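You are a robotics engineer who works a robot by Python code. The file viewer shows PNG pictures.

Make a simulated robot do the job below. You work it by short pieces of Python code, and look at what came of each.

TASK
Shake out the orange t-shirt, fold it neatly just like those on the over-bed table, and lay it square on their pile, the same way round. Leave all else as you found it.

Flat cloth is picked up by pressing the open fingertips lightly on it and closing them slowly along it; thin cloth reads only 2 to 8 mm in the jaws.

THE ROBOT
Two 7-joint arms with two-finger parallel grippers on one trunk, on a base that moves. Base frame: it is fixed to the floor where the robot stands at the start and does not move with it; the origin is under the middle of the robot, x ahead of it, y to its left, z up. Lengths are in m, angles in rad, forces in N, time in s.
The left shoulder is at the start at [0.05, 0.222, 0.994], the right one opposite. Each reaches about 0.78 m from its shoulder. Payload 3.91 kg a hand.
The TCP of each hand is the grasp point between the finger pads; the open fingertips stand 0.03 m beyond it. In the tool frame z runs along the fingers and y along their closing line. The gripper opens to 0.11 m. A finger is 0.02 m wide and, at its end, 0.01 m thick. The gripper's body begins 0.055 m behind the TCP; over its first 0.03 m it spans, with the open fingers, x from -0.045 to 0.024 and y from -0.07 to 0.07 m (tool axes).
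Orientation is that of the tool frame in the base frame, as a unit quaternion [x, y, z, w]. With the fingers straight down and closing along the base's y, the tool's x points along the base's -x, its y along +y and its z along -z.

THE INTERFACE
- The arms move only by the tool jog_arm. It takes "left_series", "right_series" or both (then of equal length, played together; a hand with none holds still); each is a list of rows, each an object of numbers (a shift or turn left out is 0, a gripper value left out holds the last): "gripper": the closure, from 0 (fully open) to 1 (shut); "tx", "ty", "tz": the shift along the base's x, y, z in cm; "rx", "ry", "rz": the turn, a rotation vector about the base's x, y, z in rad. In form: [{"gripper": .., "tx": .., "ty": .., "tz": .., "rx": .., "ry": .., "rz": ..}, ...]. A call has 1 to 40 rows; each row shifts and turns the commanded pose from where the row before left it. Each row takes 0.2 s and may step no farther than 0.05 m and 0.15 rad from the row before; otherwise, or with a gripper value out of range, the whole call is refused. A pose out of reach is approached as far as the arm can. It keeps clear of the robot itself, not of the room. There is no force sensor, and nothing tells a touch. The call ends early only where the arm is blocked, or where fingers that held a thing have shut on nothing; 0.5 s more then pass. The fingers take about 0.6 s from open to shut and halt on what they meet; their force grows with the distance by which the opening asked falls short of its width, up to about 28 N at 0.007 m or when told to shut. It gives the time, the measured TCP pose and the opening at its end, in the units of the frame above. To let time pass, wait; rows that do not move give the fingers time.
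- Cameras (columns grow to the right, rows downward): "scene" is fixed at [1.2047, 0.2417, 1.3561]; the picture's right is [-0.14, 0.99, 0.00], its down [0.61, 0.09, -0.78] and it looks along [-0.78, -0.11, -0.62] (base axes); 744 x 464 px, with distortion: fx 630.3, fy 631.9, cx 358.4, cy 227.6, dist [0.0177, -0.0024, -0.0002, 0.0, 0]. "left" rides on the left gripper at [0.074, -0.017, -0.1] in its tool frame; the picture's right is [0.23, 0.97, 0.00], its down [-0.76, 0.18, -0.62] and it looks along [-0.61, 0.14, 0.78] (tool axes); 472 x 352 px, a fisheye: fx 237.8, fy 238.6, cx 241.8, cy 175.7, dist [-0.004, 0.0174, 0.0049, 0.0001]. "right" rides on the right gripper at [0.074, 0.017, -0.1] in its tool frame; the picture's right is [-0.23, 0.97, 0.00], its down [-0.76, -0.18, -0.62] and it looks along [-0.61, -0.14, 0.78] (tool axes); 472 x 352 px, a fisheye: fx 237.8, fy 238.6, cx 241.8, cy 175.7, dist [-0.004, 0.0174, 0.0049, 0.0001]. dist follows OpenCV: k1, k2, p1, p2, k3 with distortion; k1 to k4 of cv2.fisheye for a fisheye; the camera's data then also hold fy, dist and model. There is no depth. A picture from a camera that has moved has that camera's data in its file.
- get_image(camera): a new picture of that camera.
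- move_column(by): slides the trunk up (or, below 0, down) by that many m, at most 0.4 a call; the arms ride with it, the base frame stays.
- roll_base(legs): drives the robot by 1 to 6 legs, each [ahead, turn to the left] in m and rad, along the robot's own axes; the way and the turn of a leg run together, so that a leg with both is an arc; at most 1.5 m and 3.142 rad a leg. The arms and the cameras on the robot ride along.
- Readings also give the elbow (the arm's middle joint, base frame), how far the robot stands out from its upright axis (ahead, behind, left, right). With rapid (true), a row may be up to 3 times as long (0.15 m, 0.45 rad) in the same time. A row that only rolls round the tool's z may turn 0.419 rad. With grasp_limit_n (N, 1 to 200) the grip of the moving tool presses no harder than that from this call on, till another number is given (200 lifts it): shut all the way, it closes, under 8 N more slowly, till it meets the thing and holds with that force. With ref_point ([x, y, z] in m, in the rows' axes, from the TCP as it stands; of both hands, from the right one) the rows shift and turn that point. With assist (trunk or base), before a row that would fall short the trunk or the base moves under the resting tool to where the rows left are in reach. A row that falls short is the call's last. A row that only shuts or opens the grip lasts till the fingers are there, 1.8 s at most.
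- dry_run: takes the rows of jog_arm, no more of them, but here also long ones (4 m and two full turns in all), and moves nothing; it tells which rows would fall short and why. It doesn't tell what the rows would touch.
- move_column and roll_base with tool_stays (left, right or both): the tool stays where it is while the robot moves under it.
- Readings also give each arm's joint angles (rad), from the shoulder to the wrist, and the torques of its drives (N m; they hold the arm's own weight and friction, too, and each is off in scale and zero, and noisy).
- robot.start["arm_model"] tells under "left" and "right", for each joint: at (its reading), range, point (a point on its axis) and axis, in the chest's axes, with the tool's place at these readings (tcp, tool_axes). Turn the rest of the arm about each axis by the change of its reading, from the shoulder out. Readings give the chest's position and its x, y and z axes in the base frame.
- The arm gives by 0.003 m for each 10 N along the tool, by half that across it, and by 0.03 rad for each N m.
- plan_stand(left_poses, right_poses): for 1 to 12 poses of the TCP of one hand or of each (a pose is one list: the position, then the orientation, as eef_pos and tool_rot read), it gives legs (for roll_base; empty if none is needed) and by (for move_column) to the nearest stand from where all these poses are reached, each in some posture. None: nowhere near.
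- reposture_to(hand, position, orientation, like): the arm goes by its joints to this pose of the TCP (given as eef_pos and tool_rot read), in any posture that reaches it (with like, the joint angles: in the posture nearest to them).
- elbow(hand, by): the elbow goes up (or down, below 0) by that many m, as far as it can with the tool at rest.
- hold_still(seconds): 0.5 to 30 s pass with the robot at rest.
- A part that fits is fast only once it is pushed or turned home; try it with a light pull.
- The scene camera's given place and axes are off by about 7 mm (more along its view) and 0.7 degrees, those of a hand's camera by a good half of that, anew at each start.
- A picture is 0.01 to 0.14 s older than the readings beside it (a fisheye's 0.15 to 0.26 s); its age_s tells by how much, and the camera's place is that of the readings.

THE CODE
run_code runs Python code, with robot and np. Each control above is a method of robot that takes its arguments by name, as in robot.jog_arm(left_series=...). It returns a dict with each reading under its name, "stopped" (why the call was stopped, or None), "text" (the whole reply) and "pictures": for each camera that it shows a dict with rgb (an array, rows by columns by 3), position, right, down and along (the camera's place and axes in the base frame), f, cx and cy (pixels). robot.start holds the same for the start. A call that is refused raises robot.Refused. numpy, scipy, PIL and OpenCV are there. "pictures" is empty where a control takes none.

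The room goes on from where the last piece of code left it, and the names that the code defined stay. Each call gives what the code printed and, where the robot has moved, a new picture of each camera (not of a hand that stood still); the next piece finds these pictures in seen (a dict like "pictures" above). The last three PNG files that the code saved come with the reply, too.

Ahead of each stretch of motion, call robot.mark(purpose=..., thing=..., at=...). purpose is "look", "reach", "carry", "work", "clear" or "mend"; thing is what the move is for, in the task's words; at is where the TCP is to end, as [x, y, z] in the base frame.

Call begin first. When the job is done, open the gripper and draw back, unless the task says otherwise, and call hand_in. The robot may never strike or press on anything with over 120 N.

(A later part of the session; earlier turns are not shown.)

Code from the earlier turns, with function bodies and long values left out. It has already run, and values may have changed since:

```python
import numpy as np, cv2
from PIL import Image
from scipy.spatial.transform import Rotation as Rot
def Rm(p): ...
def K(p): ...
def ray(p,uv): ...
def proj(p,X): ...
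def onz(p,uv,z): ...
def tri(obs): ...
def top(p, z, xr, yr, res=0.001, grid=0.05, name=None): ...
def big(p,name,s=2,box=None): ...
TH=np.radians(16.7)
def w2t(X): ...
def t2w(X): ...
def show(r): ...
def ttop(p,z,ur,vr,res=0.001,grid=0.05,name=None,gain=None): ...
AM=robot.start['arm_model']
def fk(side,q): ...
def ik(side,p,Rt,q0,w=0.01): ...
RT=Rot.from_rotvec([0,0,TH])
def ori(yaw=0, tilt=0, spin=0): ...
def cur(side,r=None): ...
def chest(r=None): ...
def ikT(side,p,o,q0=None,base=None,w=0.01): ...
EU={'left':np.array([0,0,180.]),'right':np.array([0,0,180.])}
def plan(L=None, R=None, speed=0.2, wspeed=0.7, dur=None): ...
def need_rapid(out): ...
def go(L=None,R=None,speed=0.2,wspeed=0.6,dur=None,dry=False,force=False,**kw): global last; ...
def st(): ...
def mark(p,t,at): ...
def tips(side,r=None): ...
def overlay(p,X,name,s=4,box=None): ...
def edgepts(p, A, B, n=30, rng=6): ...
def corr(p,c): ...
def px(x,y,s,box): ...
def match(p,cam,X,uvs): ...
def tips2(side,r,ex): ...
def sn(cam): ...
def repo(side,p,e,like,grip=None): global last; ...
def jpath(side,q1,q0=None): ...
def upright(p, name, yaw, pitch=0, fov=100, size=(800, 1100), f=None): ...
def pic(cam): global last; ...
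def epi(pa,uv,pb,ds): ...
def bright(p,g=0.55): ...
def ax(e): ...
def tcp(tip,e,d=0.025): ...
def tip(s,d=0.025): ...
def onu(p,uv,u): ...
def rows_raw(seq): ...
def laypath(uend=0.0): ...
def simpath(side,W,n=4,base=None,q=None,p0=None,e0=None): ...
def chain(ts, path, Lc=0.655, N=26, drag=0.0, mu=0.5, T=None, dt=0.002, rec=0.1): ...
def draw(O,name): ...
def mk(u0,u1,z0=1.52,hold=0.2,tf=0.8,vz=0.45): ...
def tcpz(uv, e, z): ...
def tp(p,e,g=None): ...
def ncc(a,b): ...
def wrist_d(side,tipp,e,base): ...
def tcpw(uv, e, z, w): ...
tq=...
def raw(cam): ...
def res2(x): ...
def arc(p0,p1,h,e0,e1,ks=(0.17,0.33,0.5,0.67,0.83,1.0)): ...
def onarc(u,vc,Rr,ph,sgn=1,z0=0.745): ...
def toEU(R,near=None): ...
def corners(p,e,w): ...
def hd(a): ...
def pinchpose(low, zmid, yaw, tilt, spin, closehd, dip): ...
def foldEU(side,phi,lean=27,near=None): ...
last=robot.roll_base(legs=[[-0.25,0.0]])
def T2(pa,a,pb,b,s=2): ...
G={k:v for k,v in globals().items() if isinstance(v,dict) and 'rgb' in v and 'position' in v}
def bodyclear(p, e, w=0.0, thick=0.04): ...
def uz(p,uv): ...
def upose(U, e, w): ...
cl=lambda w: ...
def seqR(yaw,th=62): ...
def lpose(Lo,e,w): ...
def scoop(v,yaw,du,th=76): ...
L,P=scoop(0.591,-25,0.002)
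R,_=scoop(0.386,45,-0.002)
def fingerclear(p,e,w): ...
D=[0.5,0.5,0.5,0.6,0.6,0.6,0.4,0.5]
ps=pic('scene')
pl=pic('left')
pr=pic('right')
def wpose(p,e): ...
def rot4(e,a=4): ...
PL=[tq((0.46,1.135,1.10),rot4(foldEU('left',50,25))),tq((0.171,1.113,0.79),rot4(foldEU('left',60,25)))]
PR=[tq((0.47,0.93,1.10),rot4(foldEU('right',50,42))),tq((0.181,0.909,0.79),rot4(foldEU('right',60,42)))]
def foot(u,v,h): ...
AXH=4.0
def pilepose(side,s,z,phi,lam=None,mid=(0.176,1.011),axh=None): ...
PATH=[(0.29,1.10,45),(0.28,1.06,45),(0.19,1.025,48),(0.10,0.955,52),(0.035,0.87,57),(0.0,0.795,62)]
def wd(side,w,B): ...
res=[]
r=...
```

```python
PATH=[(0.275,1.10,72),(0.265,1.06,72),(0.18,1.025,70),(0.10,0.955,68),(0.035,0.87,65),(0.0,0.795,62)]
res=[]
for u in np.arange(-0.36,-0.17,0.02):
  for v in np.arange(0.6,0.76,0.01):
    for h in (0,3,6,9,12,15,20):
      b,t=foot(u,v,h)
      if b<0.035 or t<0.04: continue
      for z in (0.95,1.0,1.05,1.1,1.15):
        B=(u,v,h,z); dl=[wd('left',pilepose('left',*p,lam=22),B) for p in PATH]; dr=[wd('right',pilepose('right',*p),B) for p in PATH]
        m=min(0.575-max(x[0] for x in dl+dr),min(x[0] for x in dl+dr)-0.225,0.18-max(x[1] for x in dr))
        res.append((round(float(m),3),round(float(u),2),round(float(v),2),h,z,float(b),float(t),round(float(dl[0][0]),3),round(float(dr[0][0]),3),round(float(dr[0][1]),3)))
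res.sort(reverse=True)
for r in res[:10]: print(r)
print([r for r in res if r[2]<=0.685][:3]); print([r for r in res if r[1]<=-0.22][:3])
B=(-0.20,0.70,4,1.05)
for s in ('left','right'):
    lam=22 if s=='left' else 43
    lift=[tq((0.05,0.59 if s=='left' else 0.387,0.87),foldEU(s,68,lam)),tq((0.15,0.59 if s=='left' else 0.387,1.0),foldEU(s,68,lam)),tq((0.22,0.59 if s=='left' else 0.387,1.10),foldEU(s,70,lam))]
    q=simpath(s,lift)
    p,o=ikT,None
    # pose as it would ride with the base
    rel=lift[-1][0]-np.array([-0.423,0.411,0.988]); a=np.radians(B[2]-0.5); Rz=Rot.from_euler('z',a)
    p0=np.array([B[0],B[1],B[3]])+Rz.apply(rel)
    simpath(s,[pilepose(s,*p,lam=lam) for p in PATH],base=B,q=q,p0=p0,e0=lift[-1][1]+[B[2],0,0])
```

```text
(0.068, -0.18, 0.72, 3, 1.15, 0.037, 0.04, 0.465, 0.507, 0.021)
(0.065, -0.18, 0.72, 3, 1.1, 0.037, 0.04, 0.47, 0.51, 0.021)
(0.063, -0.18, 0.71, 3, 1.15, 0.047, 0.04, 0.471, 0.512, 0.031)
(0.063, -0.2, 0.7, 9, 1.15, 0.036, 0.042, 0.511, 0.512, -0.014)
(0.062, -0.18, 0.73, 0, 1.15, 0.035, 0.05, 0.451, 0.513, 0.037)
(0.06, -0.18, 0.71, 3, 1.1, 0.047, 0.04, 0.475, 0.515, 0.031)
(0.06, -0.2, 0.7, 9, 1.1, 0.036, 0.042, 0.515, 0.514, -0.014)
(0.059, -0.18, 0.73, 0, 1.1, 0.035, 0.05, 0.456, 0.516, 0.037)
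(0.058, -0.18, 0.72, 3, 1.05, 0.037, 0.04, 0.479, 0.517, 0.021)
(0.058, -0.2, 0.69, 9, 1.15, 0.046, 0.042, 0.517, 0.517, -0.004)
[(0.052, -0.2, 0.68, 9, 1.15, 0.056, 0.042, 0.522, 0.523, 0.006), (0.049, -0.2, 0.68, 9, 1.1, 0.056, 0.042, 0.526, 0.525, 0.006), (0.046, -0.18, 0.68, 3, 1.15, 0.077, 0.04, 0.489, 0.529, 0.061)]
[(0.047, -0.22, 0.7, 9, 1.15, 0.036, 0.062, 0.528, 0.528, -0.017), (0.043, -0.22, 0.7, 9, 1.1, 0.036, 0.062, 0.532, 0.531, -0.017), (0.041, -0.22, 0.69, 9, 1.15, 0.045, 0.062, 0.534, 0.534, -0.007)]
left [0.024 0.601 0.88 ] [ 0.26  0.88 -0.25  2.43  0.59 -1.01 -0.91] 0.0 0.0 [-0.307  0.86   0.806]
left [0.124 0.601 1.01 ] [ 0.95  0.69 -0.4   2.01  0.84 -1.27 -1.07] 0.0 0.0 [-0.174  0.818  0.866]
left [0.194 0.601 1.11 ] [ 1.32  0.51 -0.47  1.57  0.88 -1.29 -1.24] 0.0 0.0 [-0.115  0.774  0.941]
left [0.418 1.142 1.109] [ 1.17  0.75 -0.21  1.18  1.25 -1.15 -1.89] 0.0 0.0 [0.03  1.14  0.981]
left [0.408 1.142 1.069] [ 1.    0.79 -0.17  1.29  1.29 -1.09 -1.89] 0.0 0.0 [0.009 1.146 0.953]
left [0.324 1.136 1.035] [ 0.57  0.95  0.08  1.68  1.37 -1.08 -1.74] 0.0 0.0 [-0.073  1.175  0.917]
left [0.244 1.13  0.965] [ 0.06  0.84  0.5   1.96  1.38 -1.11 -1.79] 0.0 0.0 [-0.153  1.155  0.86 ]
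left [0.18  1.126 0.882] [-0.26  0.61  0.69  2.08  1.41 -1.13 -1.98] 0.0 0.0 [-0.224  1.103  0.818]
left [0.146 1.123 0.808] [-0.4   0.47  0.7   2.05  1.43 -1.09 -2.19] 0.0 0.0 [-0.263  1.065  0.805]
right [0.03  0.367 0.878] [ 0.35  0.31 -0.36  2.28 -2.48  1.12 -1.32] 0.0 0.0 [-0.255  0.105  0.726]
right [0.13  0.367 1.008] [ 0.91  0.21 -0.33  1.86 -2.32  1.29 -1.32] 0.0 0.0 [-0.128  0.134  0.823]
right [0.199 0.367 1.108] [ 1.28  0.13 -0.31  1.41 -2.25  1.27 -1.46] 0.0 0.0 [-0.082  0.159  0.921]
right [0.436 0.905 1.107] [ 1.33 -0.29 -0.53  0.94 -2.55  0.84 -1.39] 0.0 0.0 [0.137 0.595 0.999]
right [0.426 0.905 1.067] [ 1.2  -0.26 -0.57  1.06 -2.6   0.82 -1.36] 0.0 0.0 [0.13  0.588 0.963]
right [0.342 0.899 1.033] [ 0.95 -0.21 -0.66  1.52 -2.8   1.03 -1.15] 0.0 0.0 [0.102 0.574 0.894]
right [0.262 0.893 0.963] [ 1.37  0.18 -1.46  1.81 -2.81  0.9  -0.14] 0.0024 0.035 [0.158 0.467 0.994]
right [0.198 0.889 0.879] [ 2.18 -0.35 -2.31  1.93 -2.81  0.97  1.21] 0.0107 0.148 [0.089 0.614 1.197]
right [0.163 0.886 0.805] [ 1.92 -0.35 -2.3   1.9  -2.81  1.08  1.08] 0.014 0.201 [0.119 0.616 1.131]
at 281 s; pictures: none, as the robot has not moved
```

```python
def jac(side,q):
    p,Rm,pts,axs=fk(side,q); return p,Rm,np.vstack([np.cross(axs,p-pts).T,axs.T]),pts
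def newton(side,q,p,Rt,it=25):
    for _ in range(it):
        a,b,J,pts=jac(side,q); e=np.r_[p-a,Rot.from_matrix(Rt@b.T).as_rotvec()]
        if np.linalg.norm(e)<1e-5: return q,True
        d=J.T@np.linalg.solve(J@J.T+1e-5*np.eye(6),e); q=q+d*min(1,0.4/np.abs(d).max())
    return q,False
def swivel(side,w,B,q0,n=22,step=0.12):
    c=t2w([B[0],B[1],B[3]]); A=Rot.from_rotvec([0,0,TH+np.radians(B[2])]).as_matrix()
    p=A.T@(t2w(w[0])-c); Rt=A.T@(RT*ori(*w[1])).as_matrix(); rg=np.array(AM[side]['range'])
    q,ok=newton(side,np.array(q0,float),p,Rt,60)
    if not ok: return None
    out=[]
    for sg in (1,-1):
        x=q.copy(); prev=None
        for k in range(n):
            a,b,J,pts=jac(side,x); nv=np.linalg.svd(J)[2][-1]
            if prev is None: nv=nv*np.sign(nv[2])*sg
            elif nv@prev<0: nv=-nv
            prev=nv; m=np.minimum(x-rg[:,0],rg[:,1]-x); out.append((m.min(),int(m.argmin())+1,x.copy(),w2t(c+A@pts[3])))
            x,ok=newton(side,x+step*nv,p,Rt,6)
    return max(out,key=lambda t:t[0])
q0=[1.4,-0.1,-1.4,1.6,-2.4,1.0,-0.4]
for B in [(-0.20,0.70,4,1.05),(-0.20,0.70,4,0.95),(-0.20,0.70,9,0.95),(-0.22,0.70,9,0.95),(-0.22,0.70,9,0.88),(-0.22,0.66,15,0.95)]:
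  for lam,ph in ((43,62),(43,50),(52,55)):
    o=[]
    for p in [(0.18,1.025,ph+6),(0.10,0.955,ph+4),(0.0,0.795,ph)]:
        r=swivel('right',pilepose('right',*p,lam=lam),B,q0); o.append(None if r is None else (round(r[0],2),r[1],r[3].round(2).tolist()))
    print(B,lam,ph,o)
```

```text
(-0.2, 0.7, 4, 1.05) 43 62 [(np.float64(0.32), 5, [0.16, 0.48, 1.06]), (np.float64(0.03), 5, [0.16, 0.47, 0.99]), (np.float64(-0.24), 5, [0.07, 0.68, 1.15])]
(-0.2, 0.7, 4, 1.05) 43 50 [(np.float64(0.53), 2, [0.16, 0.48, 1.09]), (np.float64(0.35), 5, [0.16, 0.47, 1.06]), (np.float64(-0.19), 5, [0.12, 0.47, 0.9])]
(-0.2, 0.7, 4, 1.05) 52 55 [(np.float64(0.59), 2, [0.16, 0.47, 1.08]), (np.float64(0.3), 5, [0.14, 0.47, 0.92]), (np.float64(0.02), 5, [-0.15, 0.58, 0.77])]
(-0.2, 0.7, 4, 0.95) 43 62 [(np.float64(0.53), 2, [0.15, 0.48, 1.05]), (np.float64(0.35), 5, [0.15, 0.47, 1.04]), (np.float64(-0.12), 5, [0.14, 0.55, 1.06])]
(-0.2, 0.7, 4, 0.95) 43 50 [(np.float64(0.49), 2, [0.14, 0.49, 1.07]), (np.float64(0.58), 2, [0.15, 0.47, 1.04]), (np.float64(0.11), 5, [0.16, 0.48, 0.96])]
(-0.2, 0.7, 4, 0.95) 52 55 [(np.float64(0.56), 2, [0.15, 0.47, 1.05]), (np.float64(0.57), 5, [0.16, 0.45, 0.99]), (np.float64(0.01), 5, [0.07, 0.48, 0.73])]
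(-0.2, 0.7, 9, 0.95) 43 62 [(np.float64(0.64), 2, [0.16, 0.48, 1.06]), (np.float64(0.34), 5, [0.17, 0.47, 1.04]), (np.float64(-0.11), 5, [0.12, 0.59, 1.1])]
(-0.2, 0.7, 9, 0.95) 43 50 [(np.float64(0.61), 2, [0.16, 0.49, 1.07]), (np.float64(0.68), 5, [0.16, 0.47, 1.06]), (np.float64(0.1), 5, [0.18, 0.5, 0.98])]
(-0.2, 0.7, 9, 0.95) 52 55 [(np.float64(0.68), 2, [0.16, 0.47, 1.05]), (np.float64(0.53), 5, [0.18, 0.45, 0.97]), (np.float64(-0.03), 5, [0.09, 0.47, 0.73])]
(-0.22, 0.7, 9, 0.95) 43 62 [(np.float64(0.63), 2, [0.15, 0.48, 1.04]), (np.float64(0.36), 5, [0.15, 0.47, 1.04]), (np.float64(-0.14), 5, [0.15, 0.53, 1.04])]
(-0.22, 0.7, 9, 0.95) 43 50 [(np.float64(0.59), 2, [0.14, 0.5, 1.06]), (np.float64(0.69), 2, [0.15, 0.47, 1.04]), (np.float64(0.11), 5, [0.16, 0.48, 0.94])]
(-0.22, 0.7, 9, 0.95) 52 55 [(np.float64(0.66), 2, [0.15, 0.48, 1.04]), (np.float64(0.58), 5, [0.16, 0.45, 0.99]), (np.float64(0.02), 5, [0.06, 0.48, 0.73])]
(-0.22, 0.7, 9, 0.88) 43 62 [(np.float64(0.58), 2, [0.13, 0.5, 1.02]), (np.float64(0.64), 5, [0.1, 0.47, 1.06]), (np.float64(0.09), 5, [0.15, 0.5, 0.97])]
(-0.22, 0.7, 9, 0.88) 43 50 [(np.float64(0.52), 2, [0.12, 0.51, 1.03]), (np.float64(0.66), 2, [0.13, 0.47, 1.02]), (np.float64(0.36), 5, [0.15, 0.48, 0.95])]
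(-0.22, 0.7, 9, 0.88) 52 55 [(np.float64(0.6), 2, [0.13, 0.49, 1.01]), (np.float64(0.74), 2, [0.14, 0.45, 0.98]), (np.float64(0.19), 5, [0.15, 0.46, 0.8])]
(-0.22, 0.66, 15, 0.95) 43 62 [(np.float64(0.64), 2, [0.16, 0.48, 1.06]), (np.float64(0.35), 5, [0.16, 0.47, 1.07]), (np.float64(-0.04), 5, [0.1, 0.59, 1.11])]
(-0.22, 0.66, 15, 0.95) 43 50 [(np.float64(0.61), 2, [0.16, 0.49, 1.06]), (np.float64(0.67), 5, [0.16, 0.47, 1.06]), (np.float64(0.13), 5, [0.17, 0.51, 1.01])]
(-0.22, 0.66, 15, 0.95) 52 55 [(np.float64(0.68), 2, [0.17, 0.47, 1.04]), (np.float64(0.51), 5, [0.18, 0.45, 1.0]), (np.float64(-0.07), 5, [0.12, 0.46, 0.77])]
at 281 s; pictures: none, as the robot has not moved
```

```python
def both(u,z,phi,dv=0.0):
    return tq((u+0.002,0.591+dv,z),foldEU('left',phi,23)),tq((u-0.002,0.386+dv,z),foldEU('right',phi,43))
W=[both(-0.004,0.775,72),both(0.035,0.865,66),both(0.12,0.98,60),both(0.19,1.055,58),both(0.205,1.11,58)]
L=[w[0] for w in W]; R=[w[1] for w in W]
mark('carry','orange t-shirt',pilepose('left',0,0.795,50)[0])
go(L=L,R=R,dur=[0.5,0.7,0.9,0.7,0.6])
ps=pic('scene'); pl=pic('left'); pr=pic('right')
big(ps,'s.png',2); big(pl,'l.png',2); big(pr,'r.png',2)
```

```text
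t 284.6 stopped None | L [0.1826 0.6024 1.1244] 0.007 | R [0.1837 0.3655 1.1208] 0.0084 | chest [-0.422  0.411  0.988] hd 0.5
  qL [1.491, 0.497, -0.525, 1.421, 1.018, -1.491, -1.199] qR [1.384, 0.094, -0.272, 1.332, -2.236, 1.478, -1.323] oerr [np.float64(0.4), np.float64(0.1)]
at 286 s; pictures: scene, right, left, s.png, l.png, r.png
```

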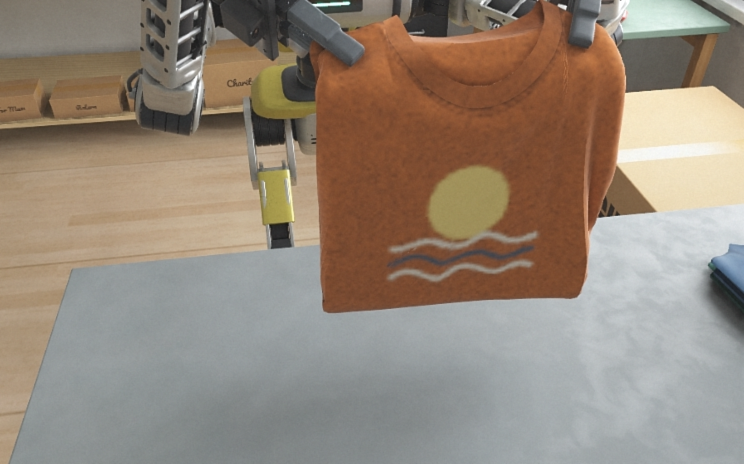

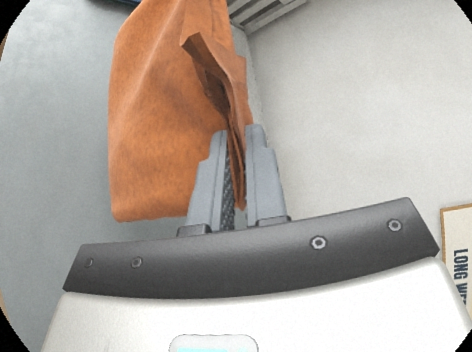

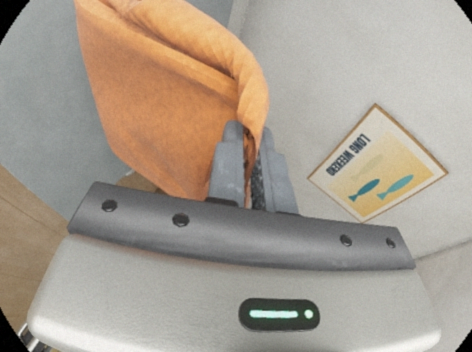

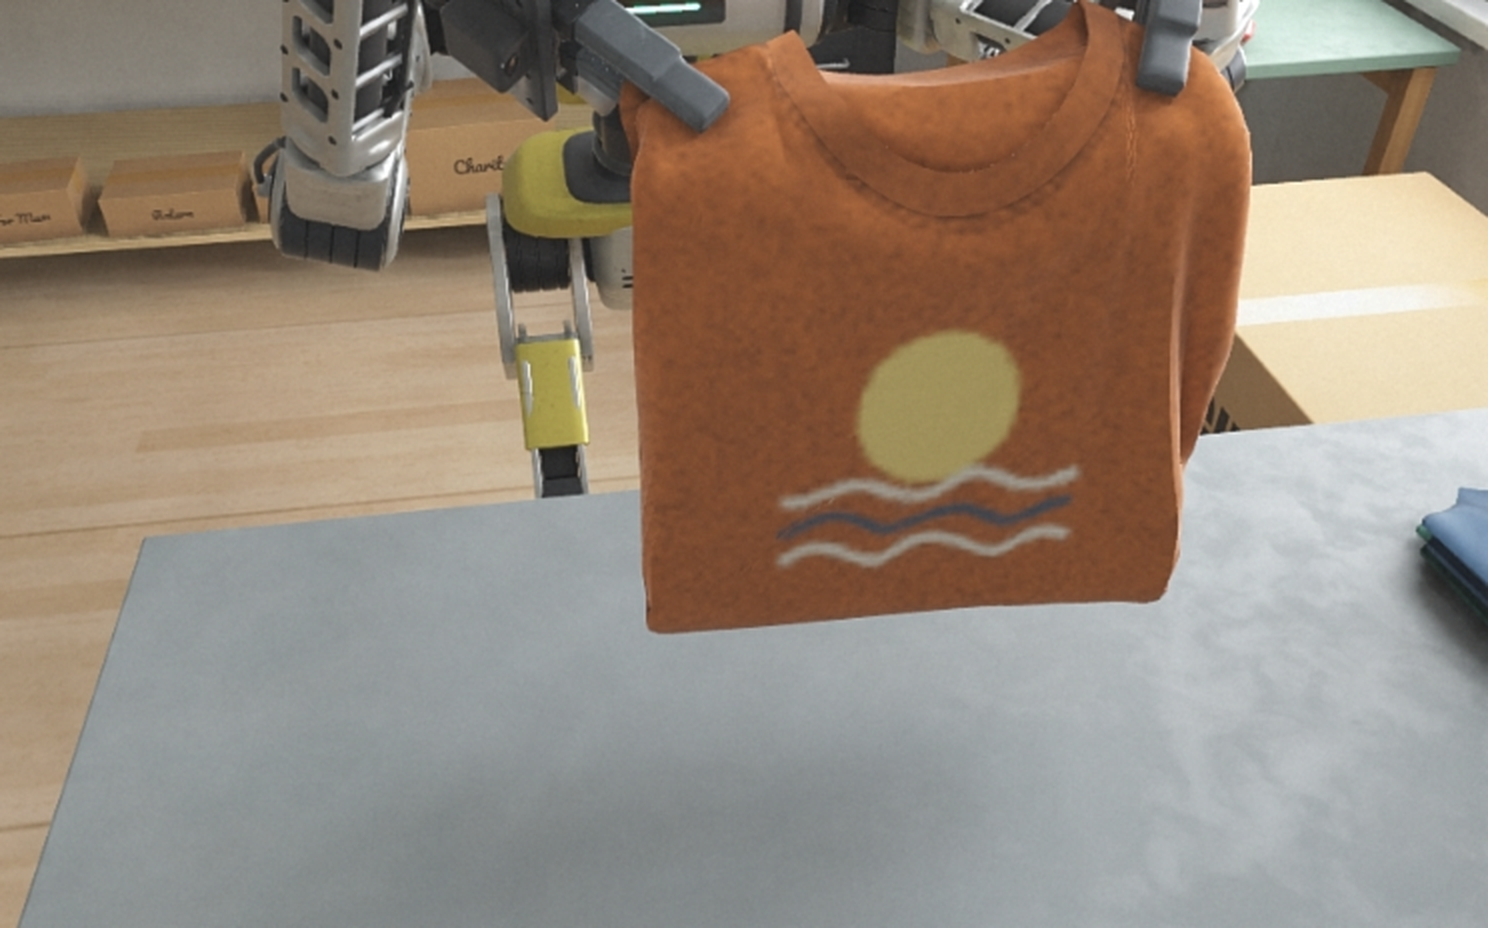

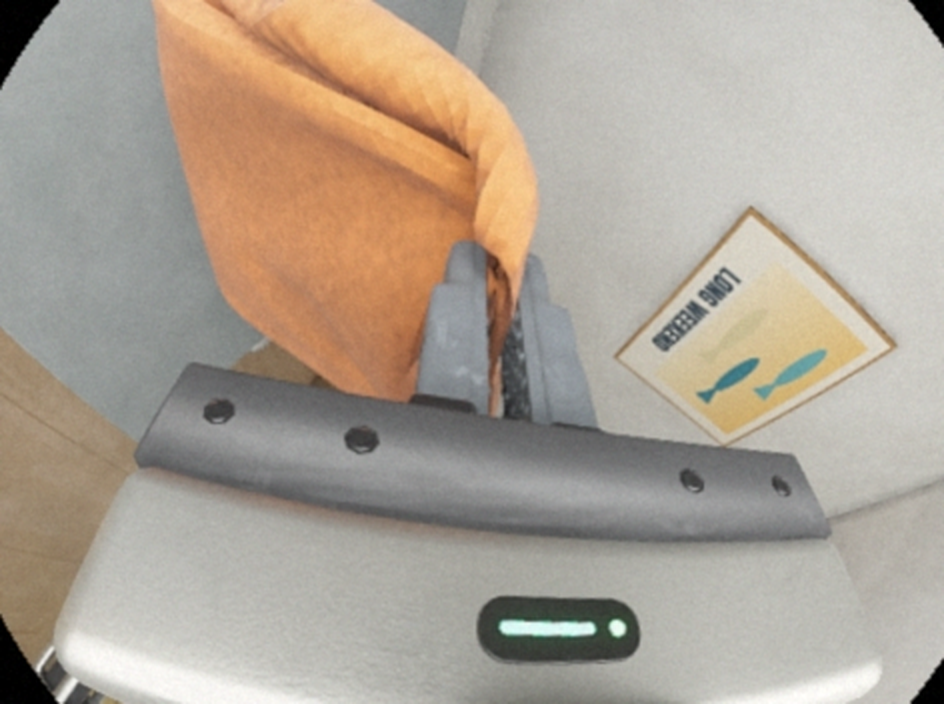

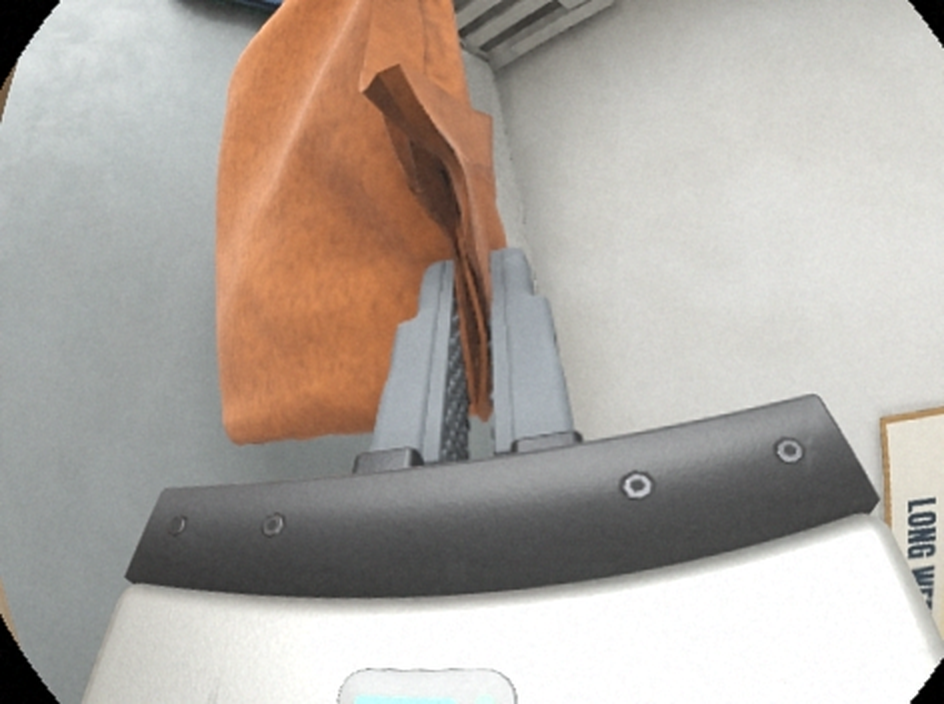

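```python
print(tip('left',0.03),tip('right',0.03))
print('BR',T2(ps,(650,632),pr,(236,442)),T2(ps,(650,632),pl,(226,298)))
print('BL',T2(ps,(1160,600),pl,(158,2)),T2(ps,(1160,600),pr,(262,10)))
for q in [(1248,140),(1243,250),(1225,370),(1185,470),(1178,560),(1160,600),(900,612),(635,200),(640,450)]:
    print(q,[onu(ps,[(q[0]/2-.5,q[1]/2-.5)],u)[0].round(3).tolist() for u in (0.19,0.21,0.23)])
def drive(p,legs):
    u,v,h=p; out=[]
    for d,a in legs:
        for k in range(20):
            h+=np.degrees(a)/40; u+=d/20*np.cos(np.radians(h)); v+=d/20*np.sin(np.radians(h)); h+=np.degrees(a)/40; out.append((u,v,h)+foot(u,v,h))
    return np.array(out)
from scipy.optimize import fsolve
def solve(hm,Rr,tgt,p0=(-0.422,0.411,0.5)):
    def legs(x): return [[-x[0],0],[0,np.radians(hm-p0[2])],[x[1],0],[Rr*np.radians(hm-tgt[2]),-np.radians(hm-tgt[2])]]
    x=fsolve(lambda x: drive(p0,legs(x))[-1,:2]-tgt[:2],[0.2,0.2]); return legs(x)
for hm in (40,50,60):
  for Rr in (0.4,0.6):
    lg=solve(hm,Rr,(-0.205,0.695,6)); D_=drive((-0.422,0.411,0.5),lg); print(hm,Rr,np.round(lg,3).tolist(),D_[:,3].min(),D_[:,4].min(),D_[-1].round(3))
```

```text
[0.20609632 0.59087379 1.10973188] [0.20229524 0.38601183 1.10920906]
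BR (array([0.219, 0.343, 0.809]), [array([ 1.2, -0.1]), array([0.1, 0.8])]) (array([0.221, 0.327, 0.839]), [array([-13.5, -16. ]), array([  0.4, -12. ])])
BL (array([0.245, 0.617, 0.828]), [array([-20.7,  -7.7]), array([  7.6, -18. ])]) (array([0.237, 0.681, 0.859]), [array([ 32.7, -38. ]), array([-2.7, 29.8])])
(1248, 140) [[0.19, 0.66, 1.079], [0.21, 0.647, 1.088], [0.23, 0.634, 1.098]]
(1243, 250) [[0.19, 0.674, 1.015], [0.21, 0.661, 1.027], [0.23, 0.647, 1.039]]
(1225, 370) [[0.19, 0.684, 0.936], [0.21, 0.67, 0.951], [0.23, 0.657, 0.966]]
(1185, 470) [[0.19, 0.677, 0.863], [0.21, 0.663, 0.881], [0.23, 0.65, 0.899]]
(1178, 560) [[0.19, 0.69, 0.787], [0.21, 0.676, 0.807], [0.23, 0.662, 0.828]]
(1160, 600) [[0.19, 0.685, 0.752], [0.21, 0.671, 0.773], [0.23, 0.658, 0.795]]
(900, 612) [[0.19, 0.505, 0.77], [0.21, 0.498, 0.791], [0.23, 0.49, 0.812]]
(635, 200) [[0.19, 0.348, 1.073], [0.21, 0.346, 1.083], [0.23, 0.345, 1.093]]
(640, 450) [[0.19, 0.344, 0.922], [0.21, 0.342, 0.937], [0.23, 0.341, 0.953]]
40 0.4 [[-0.23, 0.0], [0.0, 0.689], [0.303, 0.0], [0.237, -0.593]] 0.019 0.056 [-0.205  0.695  6.     0.05   0.056]
40 0.6 [[-0.284, 0.0], [0.0, 0.689], [0.232, 0.0], [0.356, -0.593]] 0.029 0.056 [-0.205  0.695  6.     0.05   0.056]
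50 0.4 [[-0.169, 0.0], [0.0, 0.864], [0.189, 0.0], [0.307, -0.768]] 0.019 0.056 [-0.205  0.695  6.     0.05   0.056]
50 0.6 [[-0.243, 0.0], [0.0, 0.864], [0.098, 0.0], [0.461, -0.768]] 0.029 0.056 [-0.205  0.695  6.     0.05   0.056]
60 0.4 [[-0.138, 0.0], [0.0, 1.038], [0.101, 0.0], [0.377, -0.942]] 0.019 0.056 [-0.205  0.695  6.     0.05   0.056]
60 0.6 [[-0.234, 0.0], [0.0, 1.038], [-0.012, 0.0], [0.565, -0.942]] 0.029 0.056 [-0.205  0.695  6.     0.05   0.056]
at 286 s; pictures: none, as the robot has not moved
```

```python
def basepose():
    c,A=chest(); x=last['robot x, y, heading']; p=w2t([x[0],x[1],0]); return (float(p[0]),float(p[1]),float(np.degrees(x[2]-TH)))
def syncEU():
    for s in ('left','right'): EU[s]=toEU(cur(s)[1],EU[s])
print(basepose())
mark('carry','orange t-shirt',pilepose('left',0.28,1.10,70)[0])
last=robot.roll_base(legs=[[-0.24,0.0],[0.0,np.radians(57)],[0.33,-np.radians(30)]]); syncEU(); st(); print(basepose(),foot(*basepose()),last['text'][:300])
ps=pic('scene'); pl=pic('left'); pr=pic('right')
big(ps,'s.png',2)
```

```text
(-0.4253747982345899, 0.4119092266833578, 0.5460296334377805)
t 291.9 stopped None | L [0.0216 1.0839 1.1243] 0.007 | R [0.1335 0.8742 1.1209] 0.0084 | chest [-0.423  0.63   0.988] hd 28.7
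  qL [1.491, 0.497, -0.524, 1.421, 1.018, -1.489, -1.199] qR [1.382, 0.096, -0.274, 1.335, -2.234, 1.477, -1.321] oerr [np.float64(0.0), np.float64(0.0)]
(-0.4216364260543008, 0.6279468960223914, 28.678257374361205) (np.float64(0.043), np.float64(0.216)) time: 291.9
left_eef_pos: [0.2892, 0.7824, 1.1243]
left_tool_rot: [0.416, 0.755, 0.372, 0.344]
left_width: 0.007
left_joint angles: [1.491, 0.497, -0.524, 1.421, 1.018, -1.489, -1.199]
left_joint torques: [15.0, 1.0, 4.24, 2.14, -0.21, 0.87, 0.0]
left_elbow: [-0.035, 0.695, 0.984]
right_eef_pos: [0.
at 294 s; pictures: scene, right, left, s.png
```

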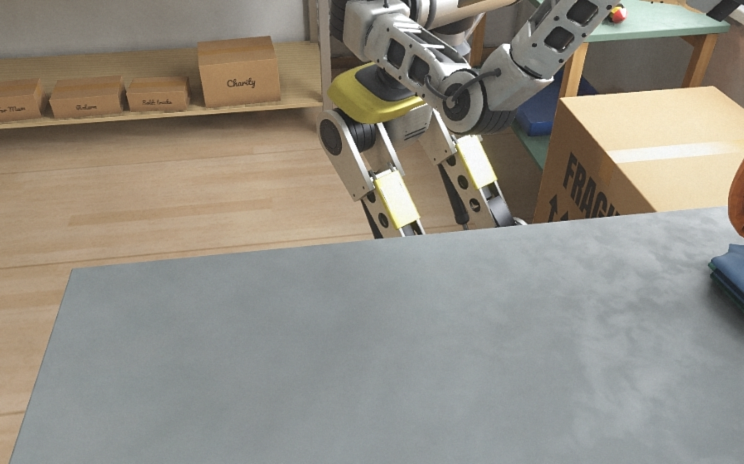

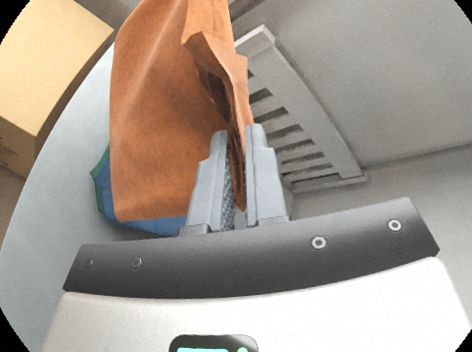

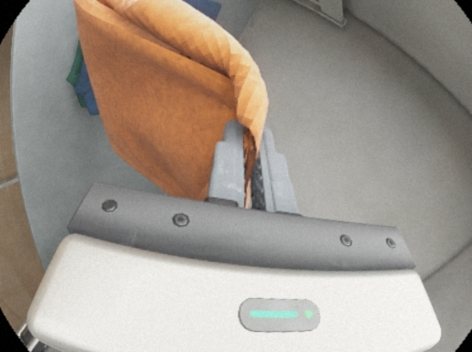

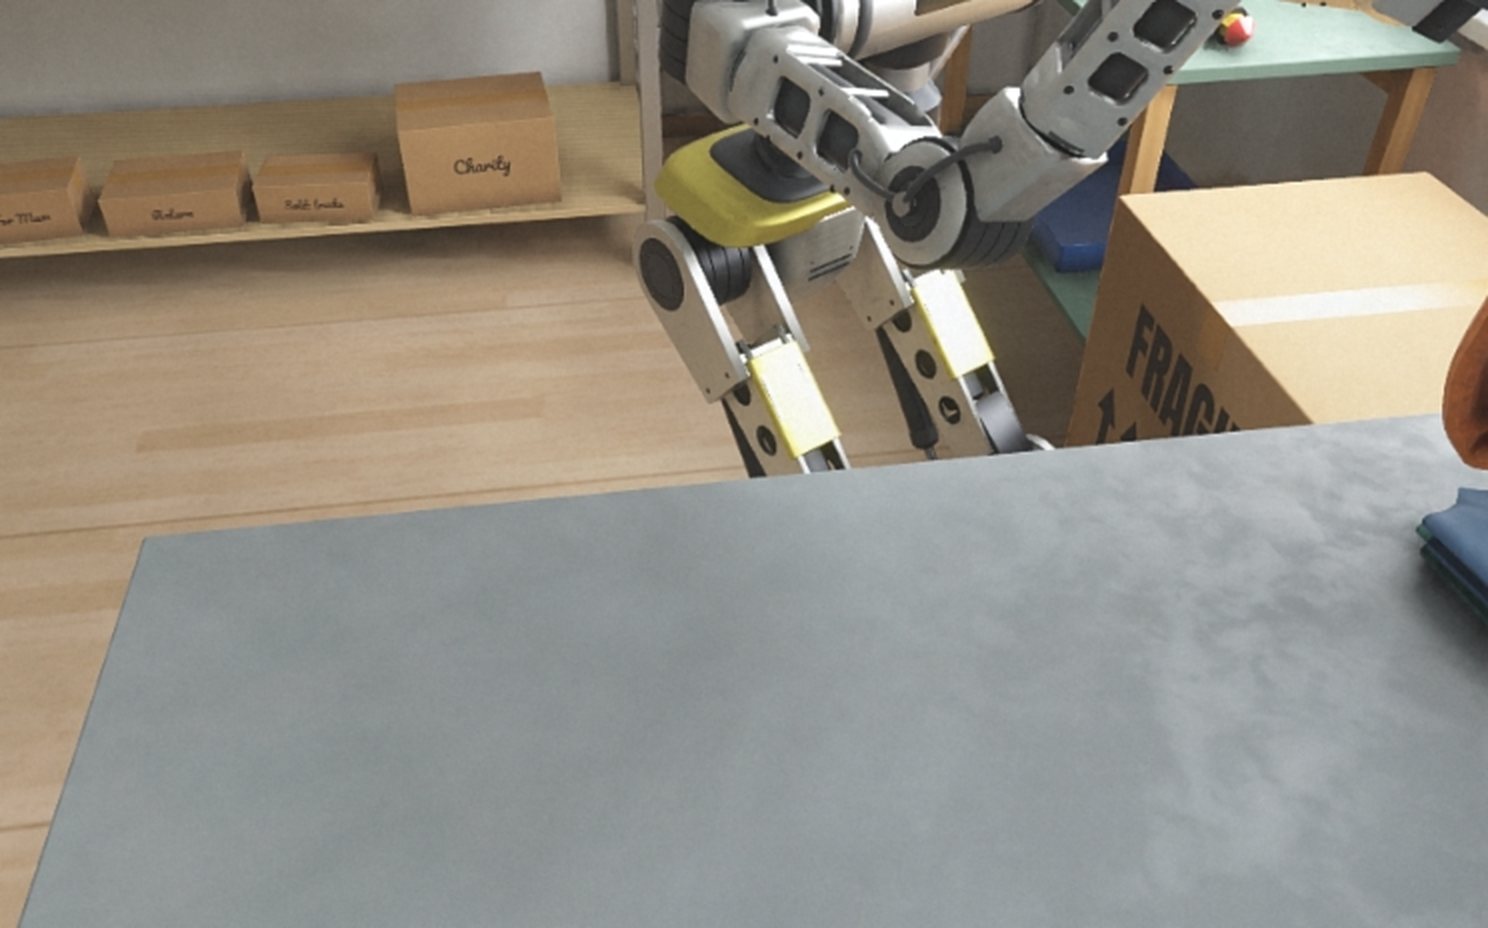

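```python
pl1,pr1=pl,pr
D_=drive(basepose(),[[0.228,-np.radians(22.7)]]); print(D_[:,3].min(),D_[:,4].min(),D_[-1].round(3))
last=robot.roll_base(legs=[[0.228,-np.radians(22.7)]]); syncEU(); st(); print(basepose(),foot(*basepose()))
ps=pic('scene'); pl=pic('left'); pr=pic('right'); pl2,pr2=pl,pr
ims=[ttop(p,0.770,(0.05,0.55),(0.8,1.25),res=0.001) for p in (pl1,pr1,pl,pr)]
Image.fromarray(np.hstack(ims)).save('c.png')
print(tip('left',0.03),tip('right',0.03),EU)
```

```text
0.028 0.056 [-0.205  0.695  5.978  0.05   0.056]
t 303.3 stopped stopped in leg 1: the robot was blocked; the commanded pose is now the measured one | L [0.3489 0.9644 1.1243] 0.007 | R [0.3806 0.7287 1.1206] 0.0084 | chest [-0.226  0.695  0.988] hd 7.8
  qL [1.491, 0.497, -0.525, 1.419, 1.016, -1.489, -1.199] qR [1.382, 0.096, -0.274, 1.333, -2.234, 1.477, -1.323] oerr [np.float64(0.0), np.float64(0.0)]
(-0.2261144937796452, 0.6925880129649767, 7.8225936315992355) (np.float64(0.046), np.float64(0.071))
[0.37376367 0.95601612 1.10967461] [0.3963608  0.75140997 1.10898424] {'left': array([-18.67196238,  60.82275925, 103.92604184]), 'right': array([55.36462419, 67.22010668, 66.88769884])}
at 305 s; pictures: scene, right, left, c.png
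```

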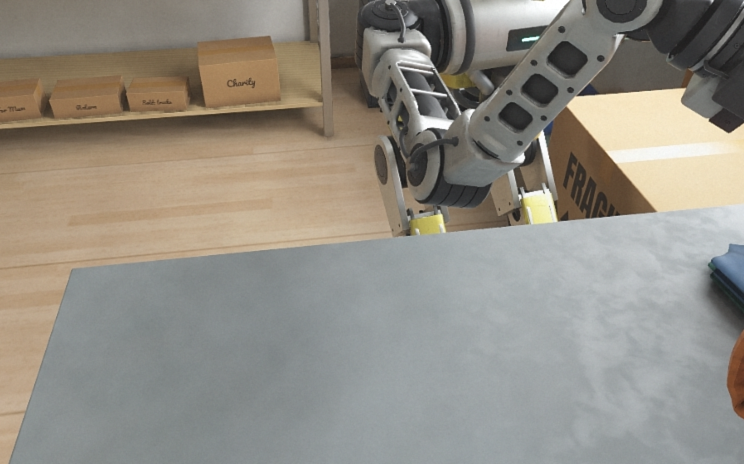

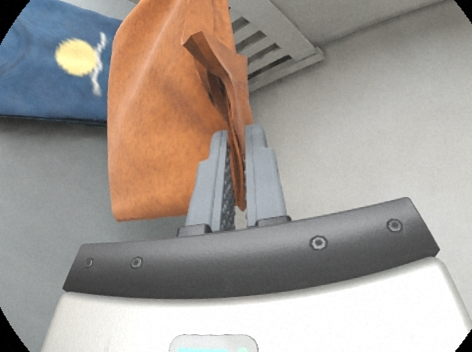

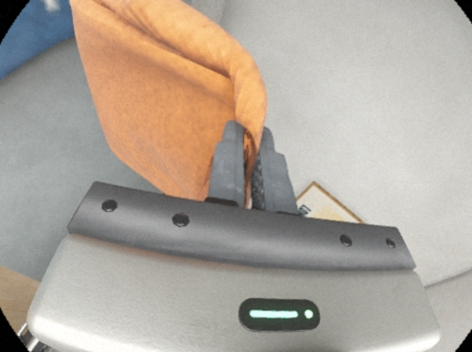

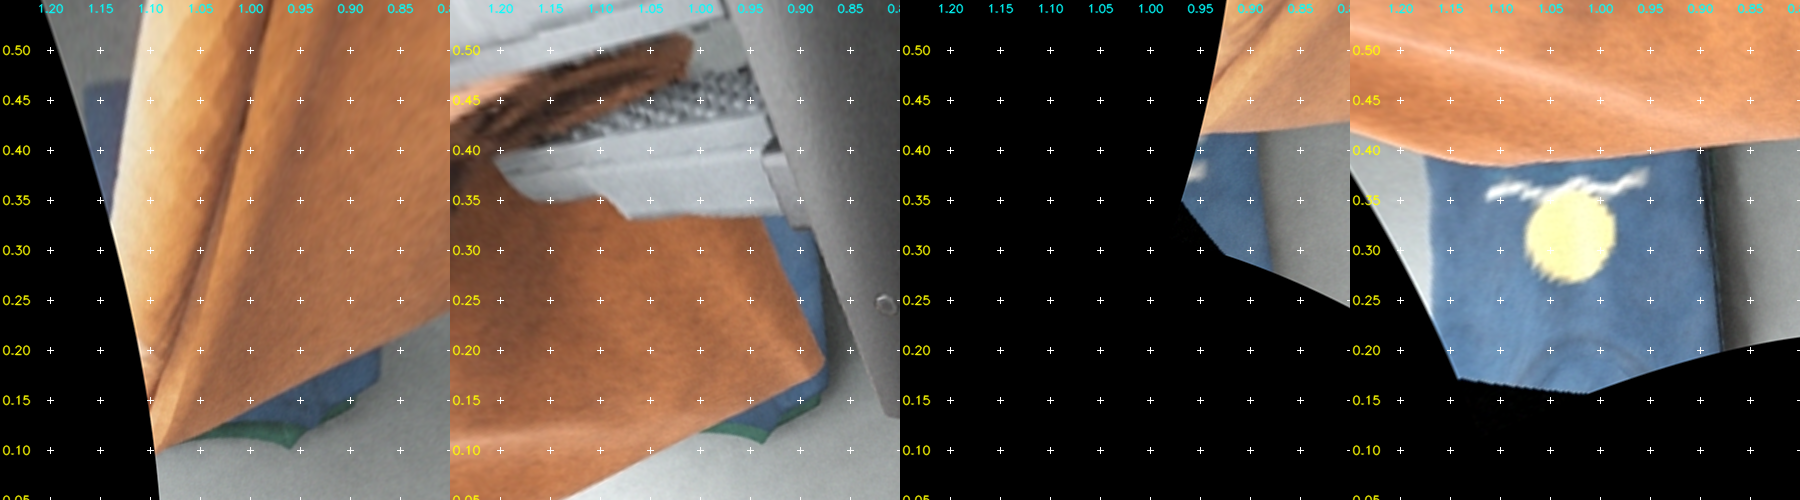

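```python
print(last['text'])
print([k for k in robot.start['pictures']])
s0=robot.start['pictures']['scene']['rgb']; s1=ps['rgb']
def shift(a,b,box):
    x0,y0,x1,y1=box; A=cv2.cvtColor(np.ascontiguousarray(a[y0:y1,x0:x1]),cv2.COLOR_RGB2GRAY).astype(np.float32); B=cv2.cvtColor(np.ascontiguousarray(b[y0:y1,x0:x1]),cv2.COLOR_RGB2GRAY).astype(np.float32)
    w=np.eye(2,3,dtype=np.float32)
    try: cc,w=cv2.findTransformECC(A,B,w,cv2.MOTION_TRANSLATION); return round(cc,3),w[:,2].round(2)
    except Exception as e: return 'fail'
for nm,box in (('table corner',(55,255,110,300)),('box text',(562,150,620,210)),('box tape',(600,135,690,175)),('pile',(700,238,744,310)),('table edge left',(670,195,744,225)),('shelf',(190,30,290,120))):
    print(nm,shift(s0,s1,box))
Image.fromarray(np.vstack([s0[60:330,380:744],s1[60:330,380:744]])).resize((1092,1620),Image.LANCZOS).save('a.png')
```

```text
time: 303.3
left_eef_pos: [0.6371, 0.762, 1.1243]
left_tool_rot: [0.543, 0.67, 0.305, 0.404]
left_width: 0.007
left_joint angles: [1.491, 0.497, -0.525, 1.419, 1.016, -1.489, -1.199]
left_joint torques: [14.98, 0.5, 4.17, 2.11, -0.19, 0.85, -0.03]
left_elbow: [0.303, 0.794, 0.984]
right_eef_pos: [0.7352, 0.5453, 1.1206]
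right_tool_rot: [0.292, 0.78, 0.553, -0.025]
right_width: 0.0084
right_joint angles: [1.382, 0.096, -0.274, 1.333, -2.234, 1.477, -1.323]
right_joint torques: [12.87, -0.45, 1.8, 3.41, 0.17, -0.61, -0.13]
right_elbow: [0.58, 0.26, 0.951]
trunk travel left (down, up): [-0.23, 0.253]
robot x, y, heading: [0.1644, 0.3364, 0.428]
stands out: [0.64, 0.29, 0.43, 0.3]
chest position: [0.1635, 0.3384, 0.9879]
chest axes: [[0.9084, 0.4181, -0.0002], [-0.4181, 0.9084, 0.0], [0.0002, 0.0001, 1.0]]
stopped in leg 1: the robot was blocked; the commanded pose is now the measured one
['scene', 'right', 'left']
table corner (0.564, array([-1.93, 10.15], dtype=float32))
box text (0.94, array([ 0.24, -0.06], dtype=float32))
box tape (0.986, array([0.2 , 0.24], dtype=float32))
pile (0.996, array([ 0.06, -0.15], dtype=float32))
table edge left fail
shelf (0.548, array([-6.25,  0.4 ], dtype=float32))
at 305 s; pictures: a.png
```

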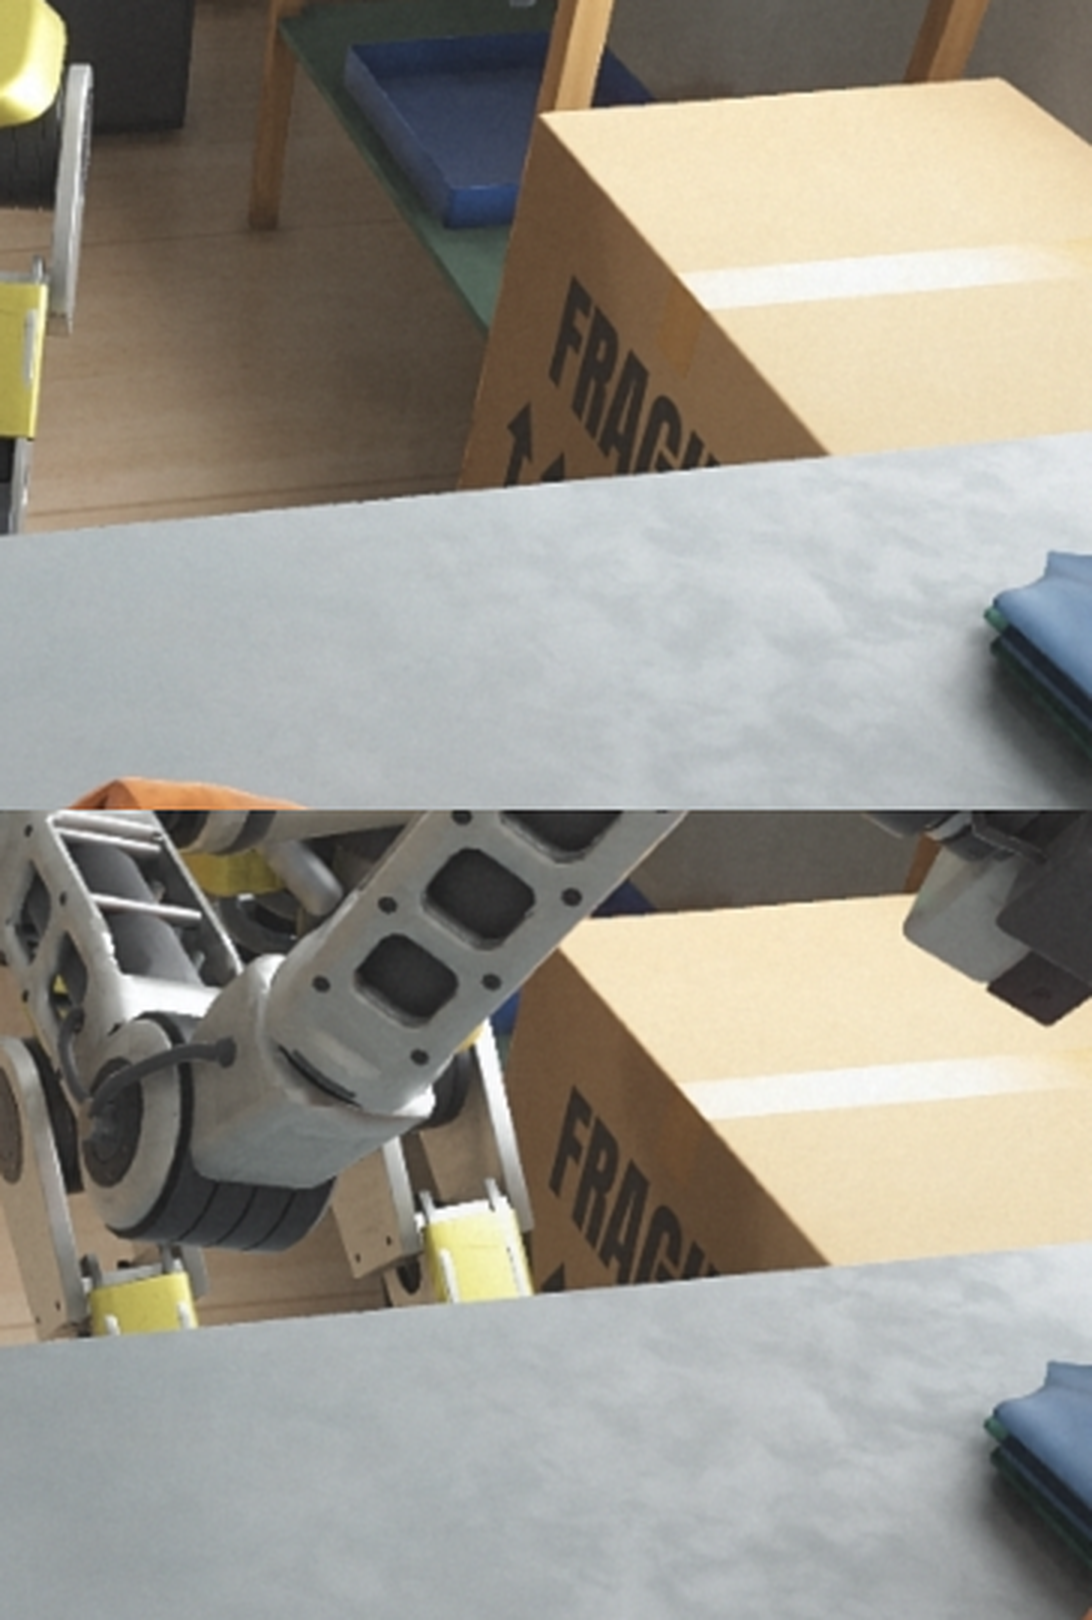

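```python
print(w2t(onz(pl1,[(3,186),(18,181)],0.02)).round(3))
big(pr1,'a.png',5,(0,0,160,260))
ims=[ttop(p,z,(-0.6,0.4),(0.5,1.5),res=0.002,grid=0.1) for p,z in ((pr1,0.66),(ps,0.66),(robot.start['pictures']['left'],0.02))]
Image.fromarray(np.hstack(ims)).save('c.png')
print(list(G.keys()))
# box top edge: scene against the right hand camera
for q in [(115,27),(60,97),(33,135)]:
    print(q,[w2t(onz(pr1,[q],z)[0]).round(3).tolist() for z in (0.6,0.66,0.72)])
for q in [(560,98),(655,211),(711,86)]:
    print(q,[w2t(onz(ps,[q],z)[0]).round(3).tolist() for z in (0.6,0.66,0.72)])
```

```text
[[0.07  0.02  0.02 ]
 [0.169 0.008 0.02 ]]
['p', 'S', 'V4', 'V5', 'V6', 'V7', 'V8', 'V9', 'V10', 'pl', 'pr', 'A_', 'B_', 'C_', 'ps', 'pl_a', 'pr_a', 'pr_b']
(115, 27) [[-0.035, 1.44, 0.6], [-0.026, 1.378, 0.66], [-0.017, 1.317, 0.72]]
(60, 97) [[-0.035, 1.123, 0.6], [-0.026, 1.092, 0.66], [-0.017, 1.062, 0.72]]
(33, 135) [[-0.045, 1.001, 0.6], [-0.035, 0.983, 0.66], [-0.025, 0.965, 0.72]]
(560, 98) [[-0.658, 1.051, 0.6], [-0.545, 0.991, 0.66], [-0.433, 0.931, 0.72]]
(655, 211) [[-0.16, 1.036, 0.6], [-0.088, 0.977, 0.66], [-0.015, 0.918, 0.72]]
(711, 86) [[-0.653, 1.471, 0.6], [-0.541, 1.377, 0.66], [-0.429, 1.284, 0.72]]
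at 305 s; pictures: a.png, c.png
```

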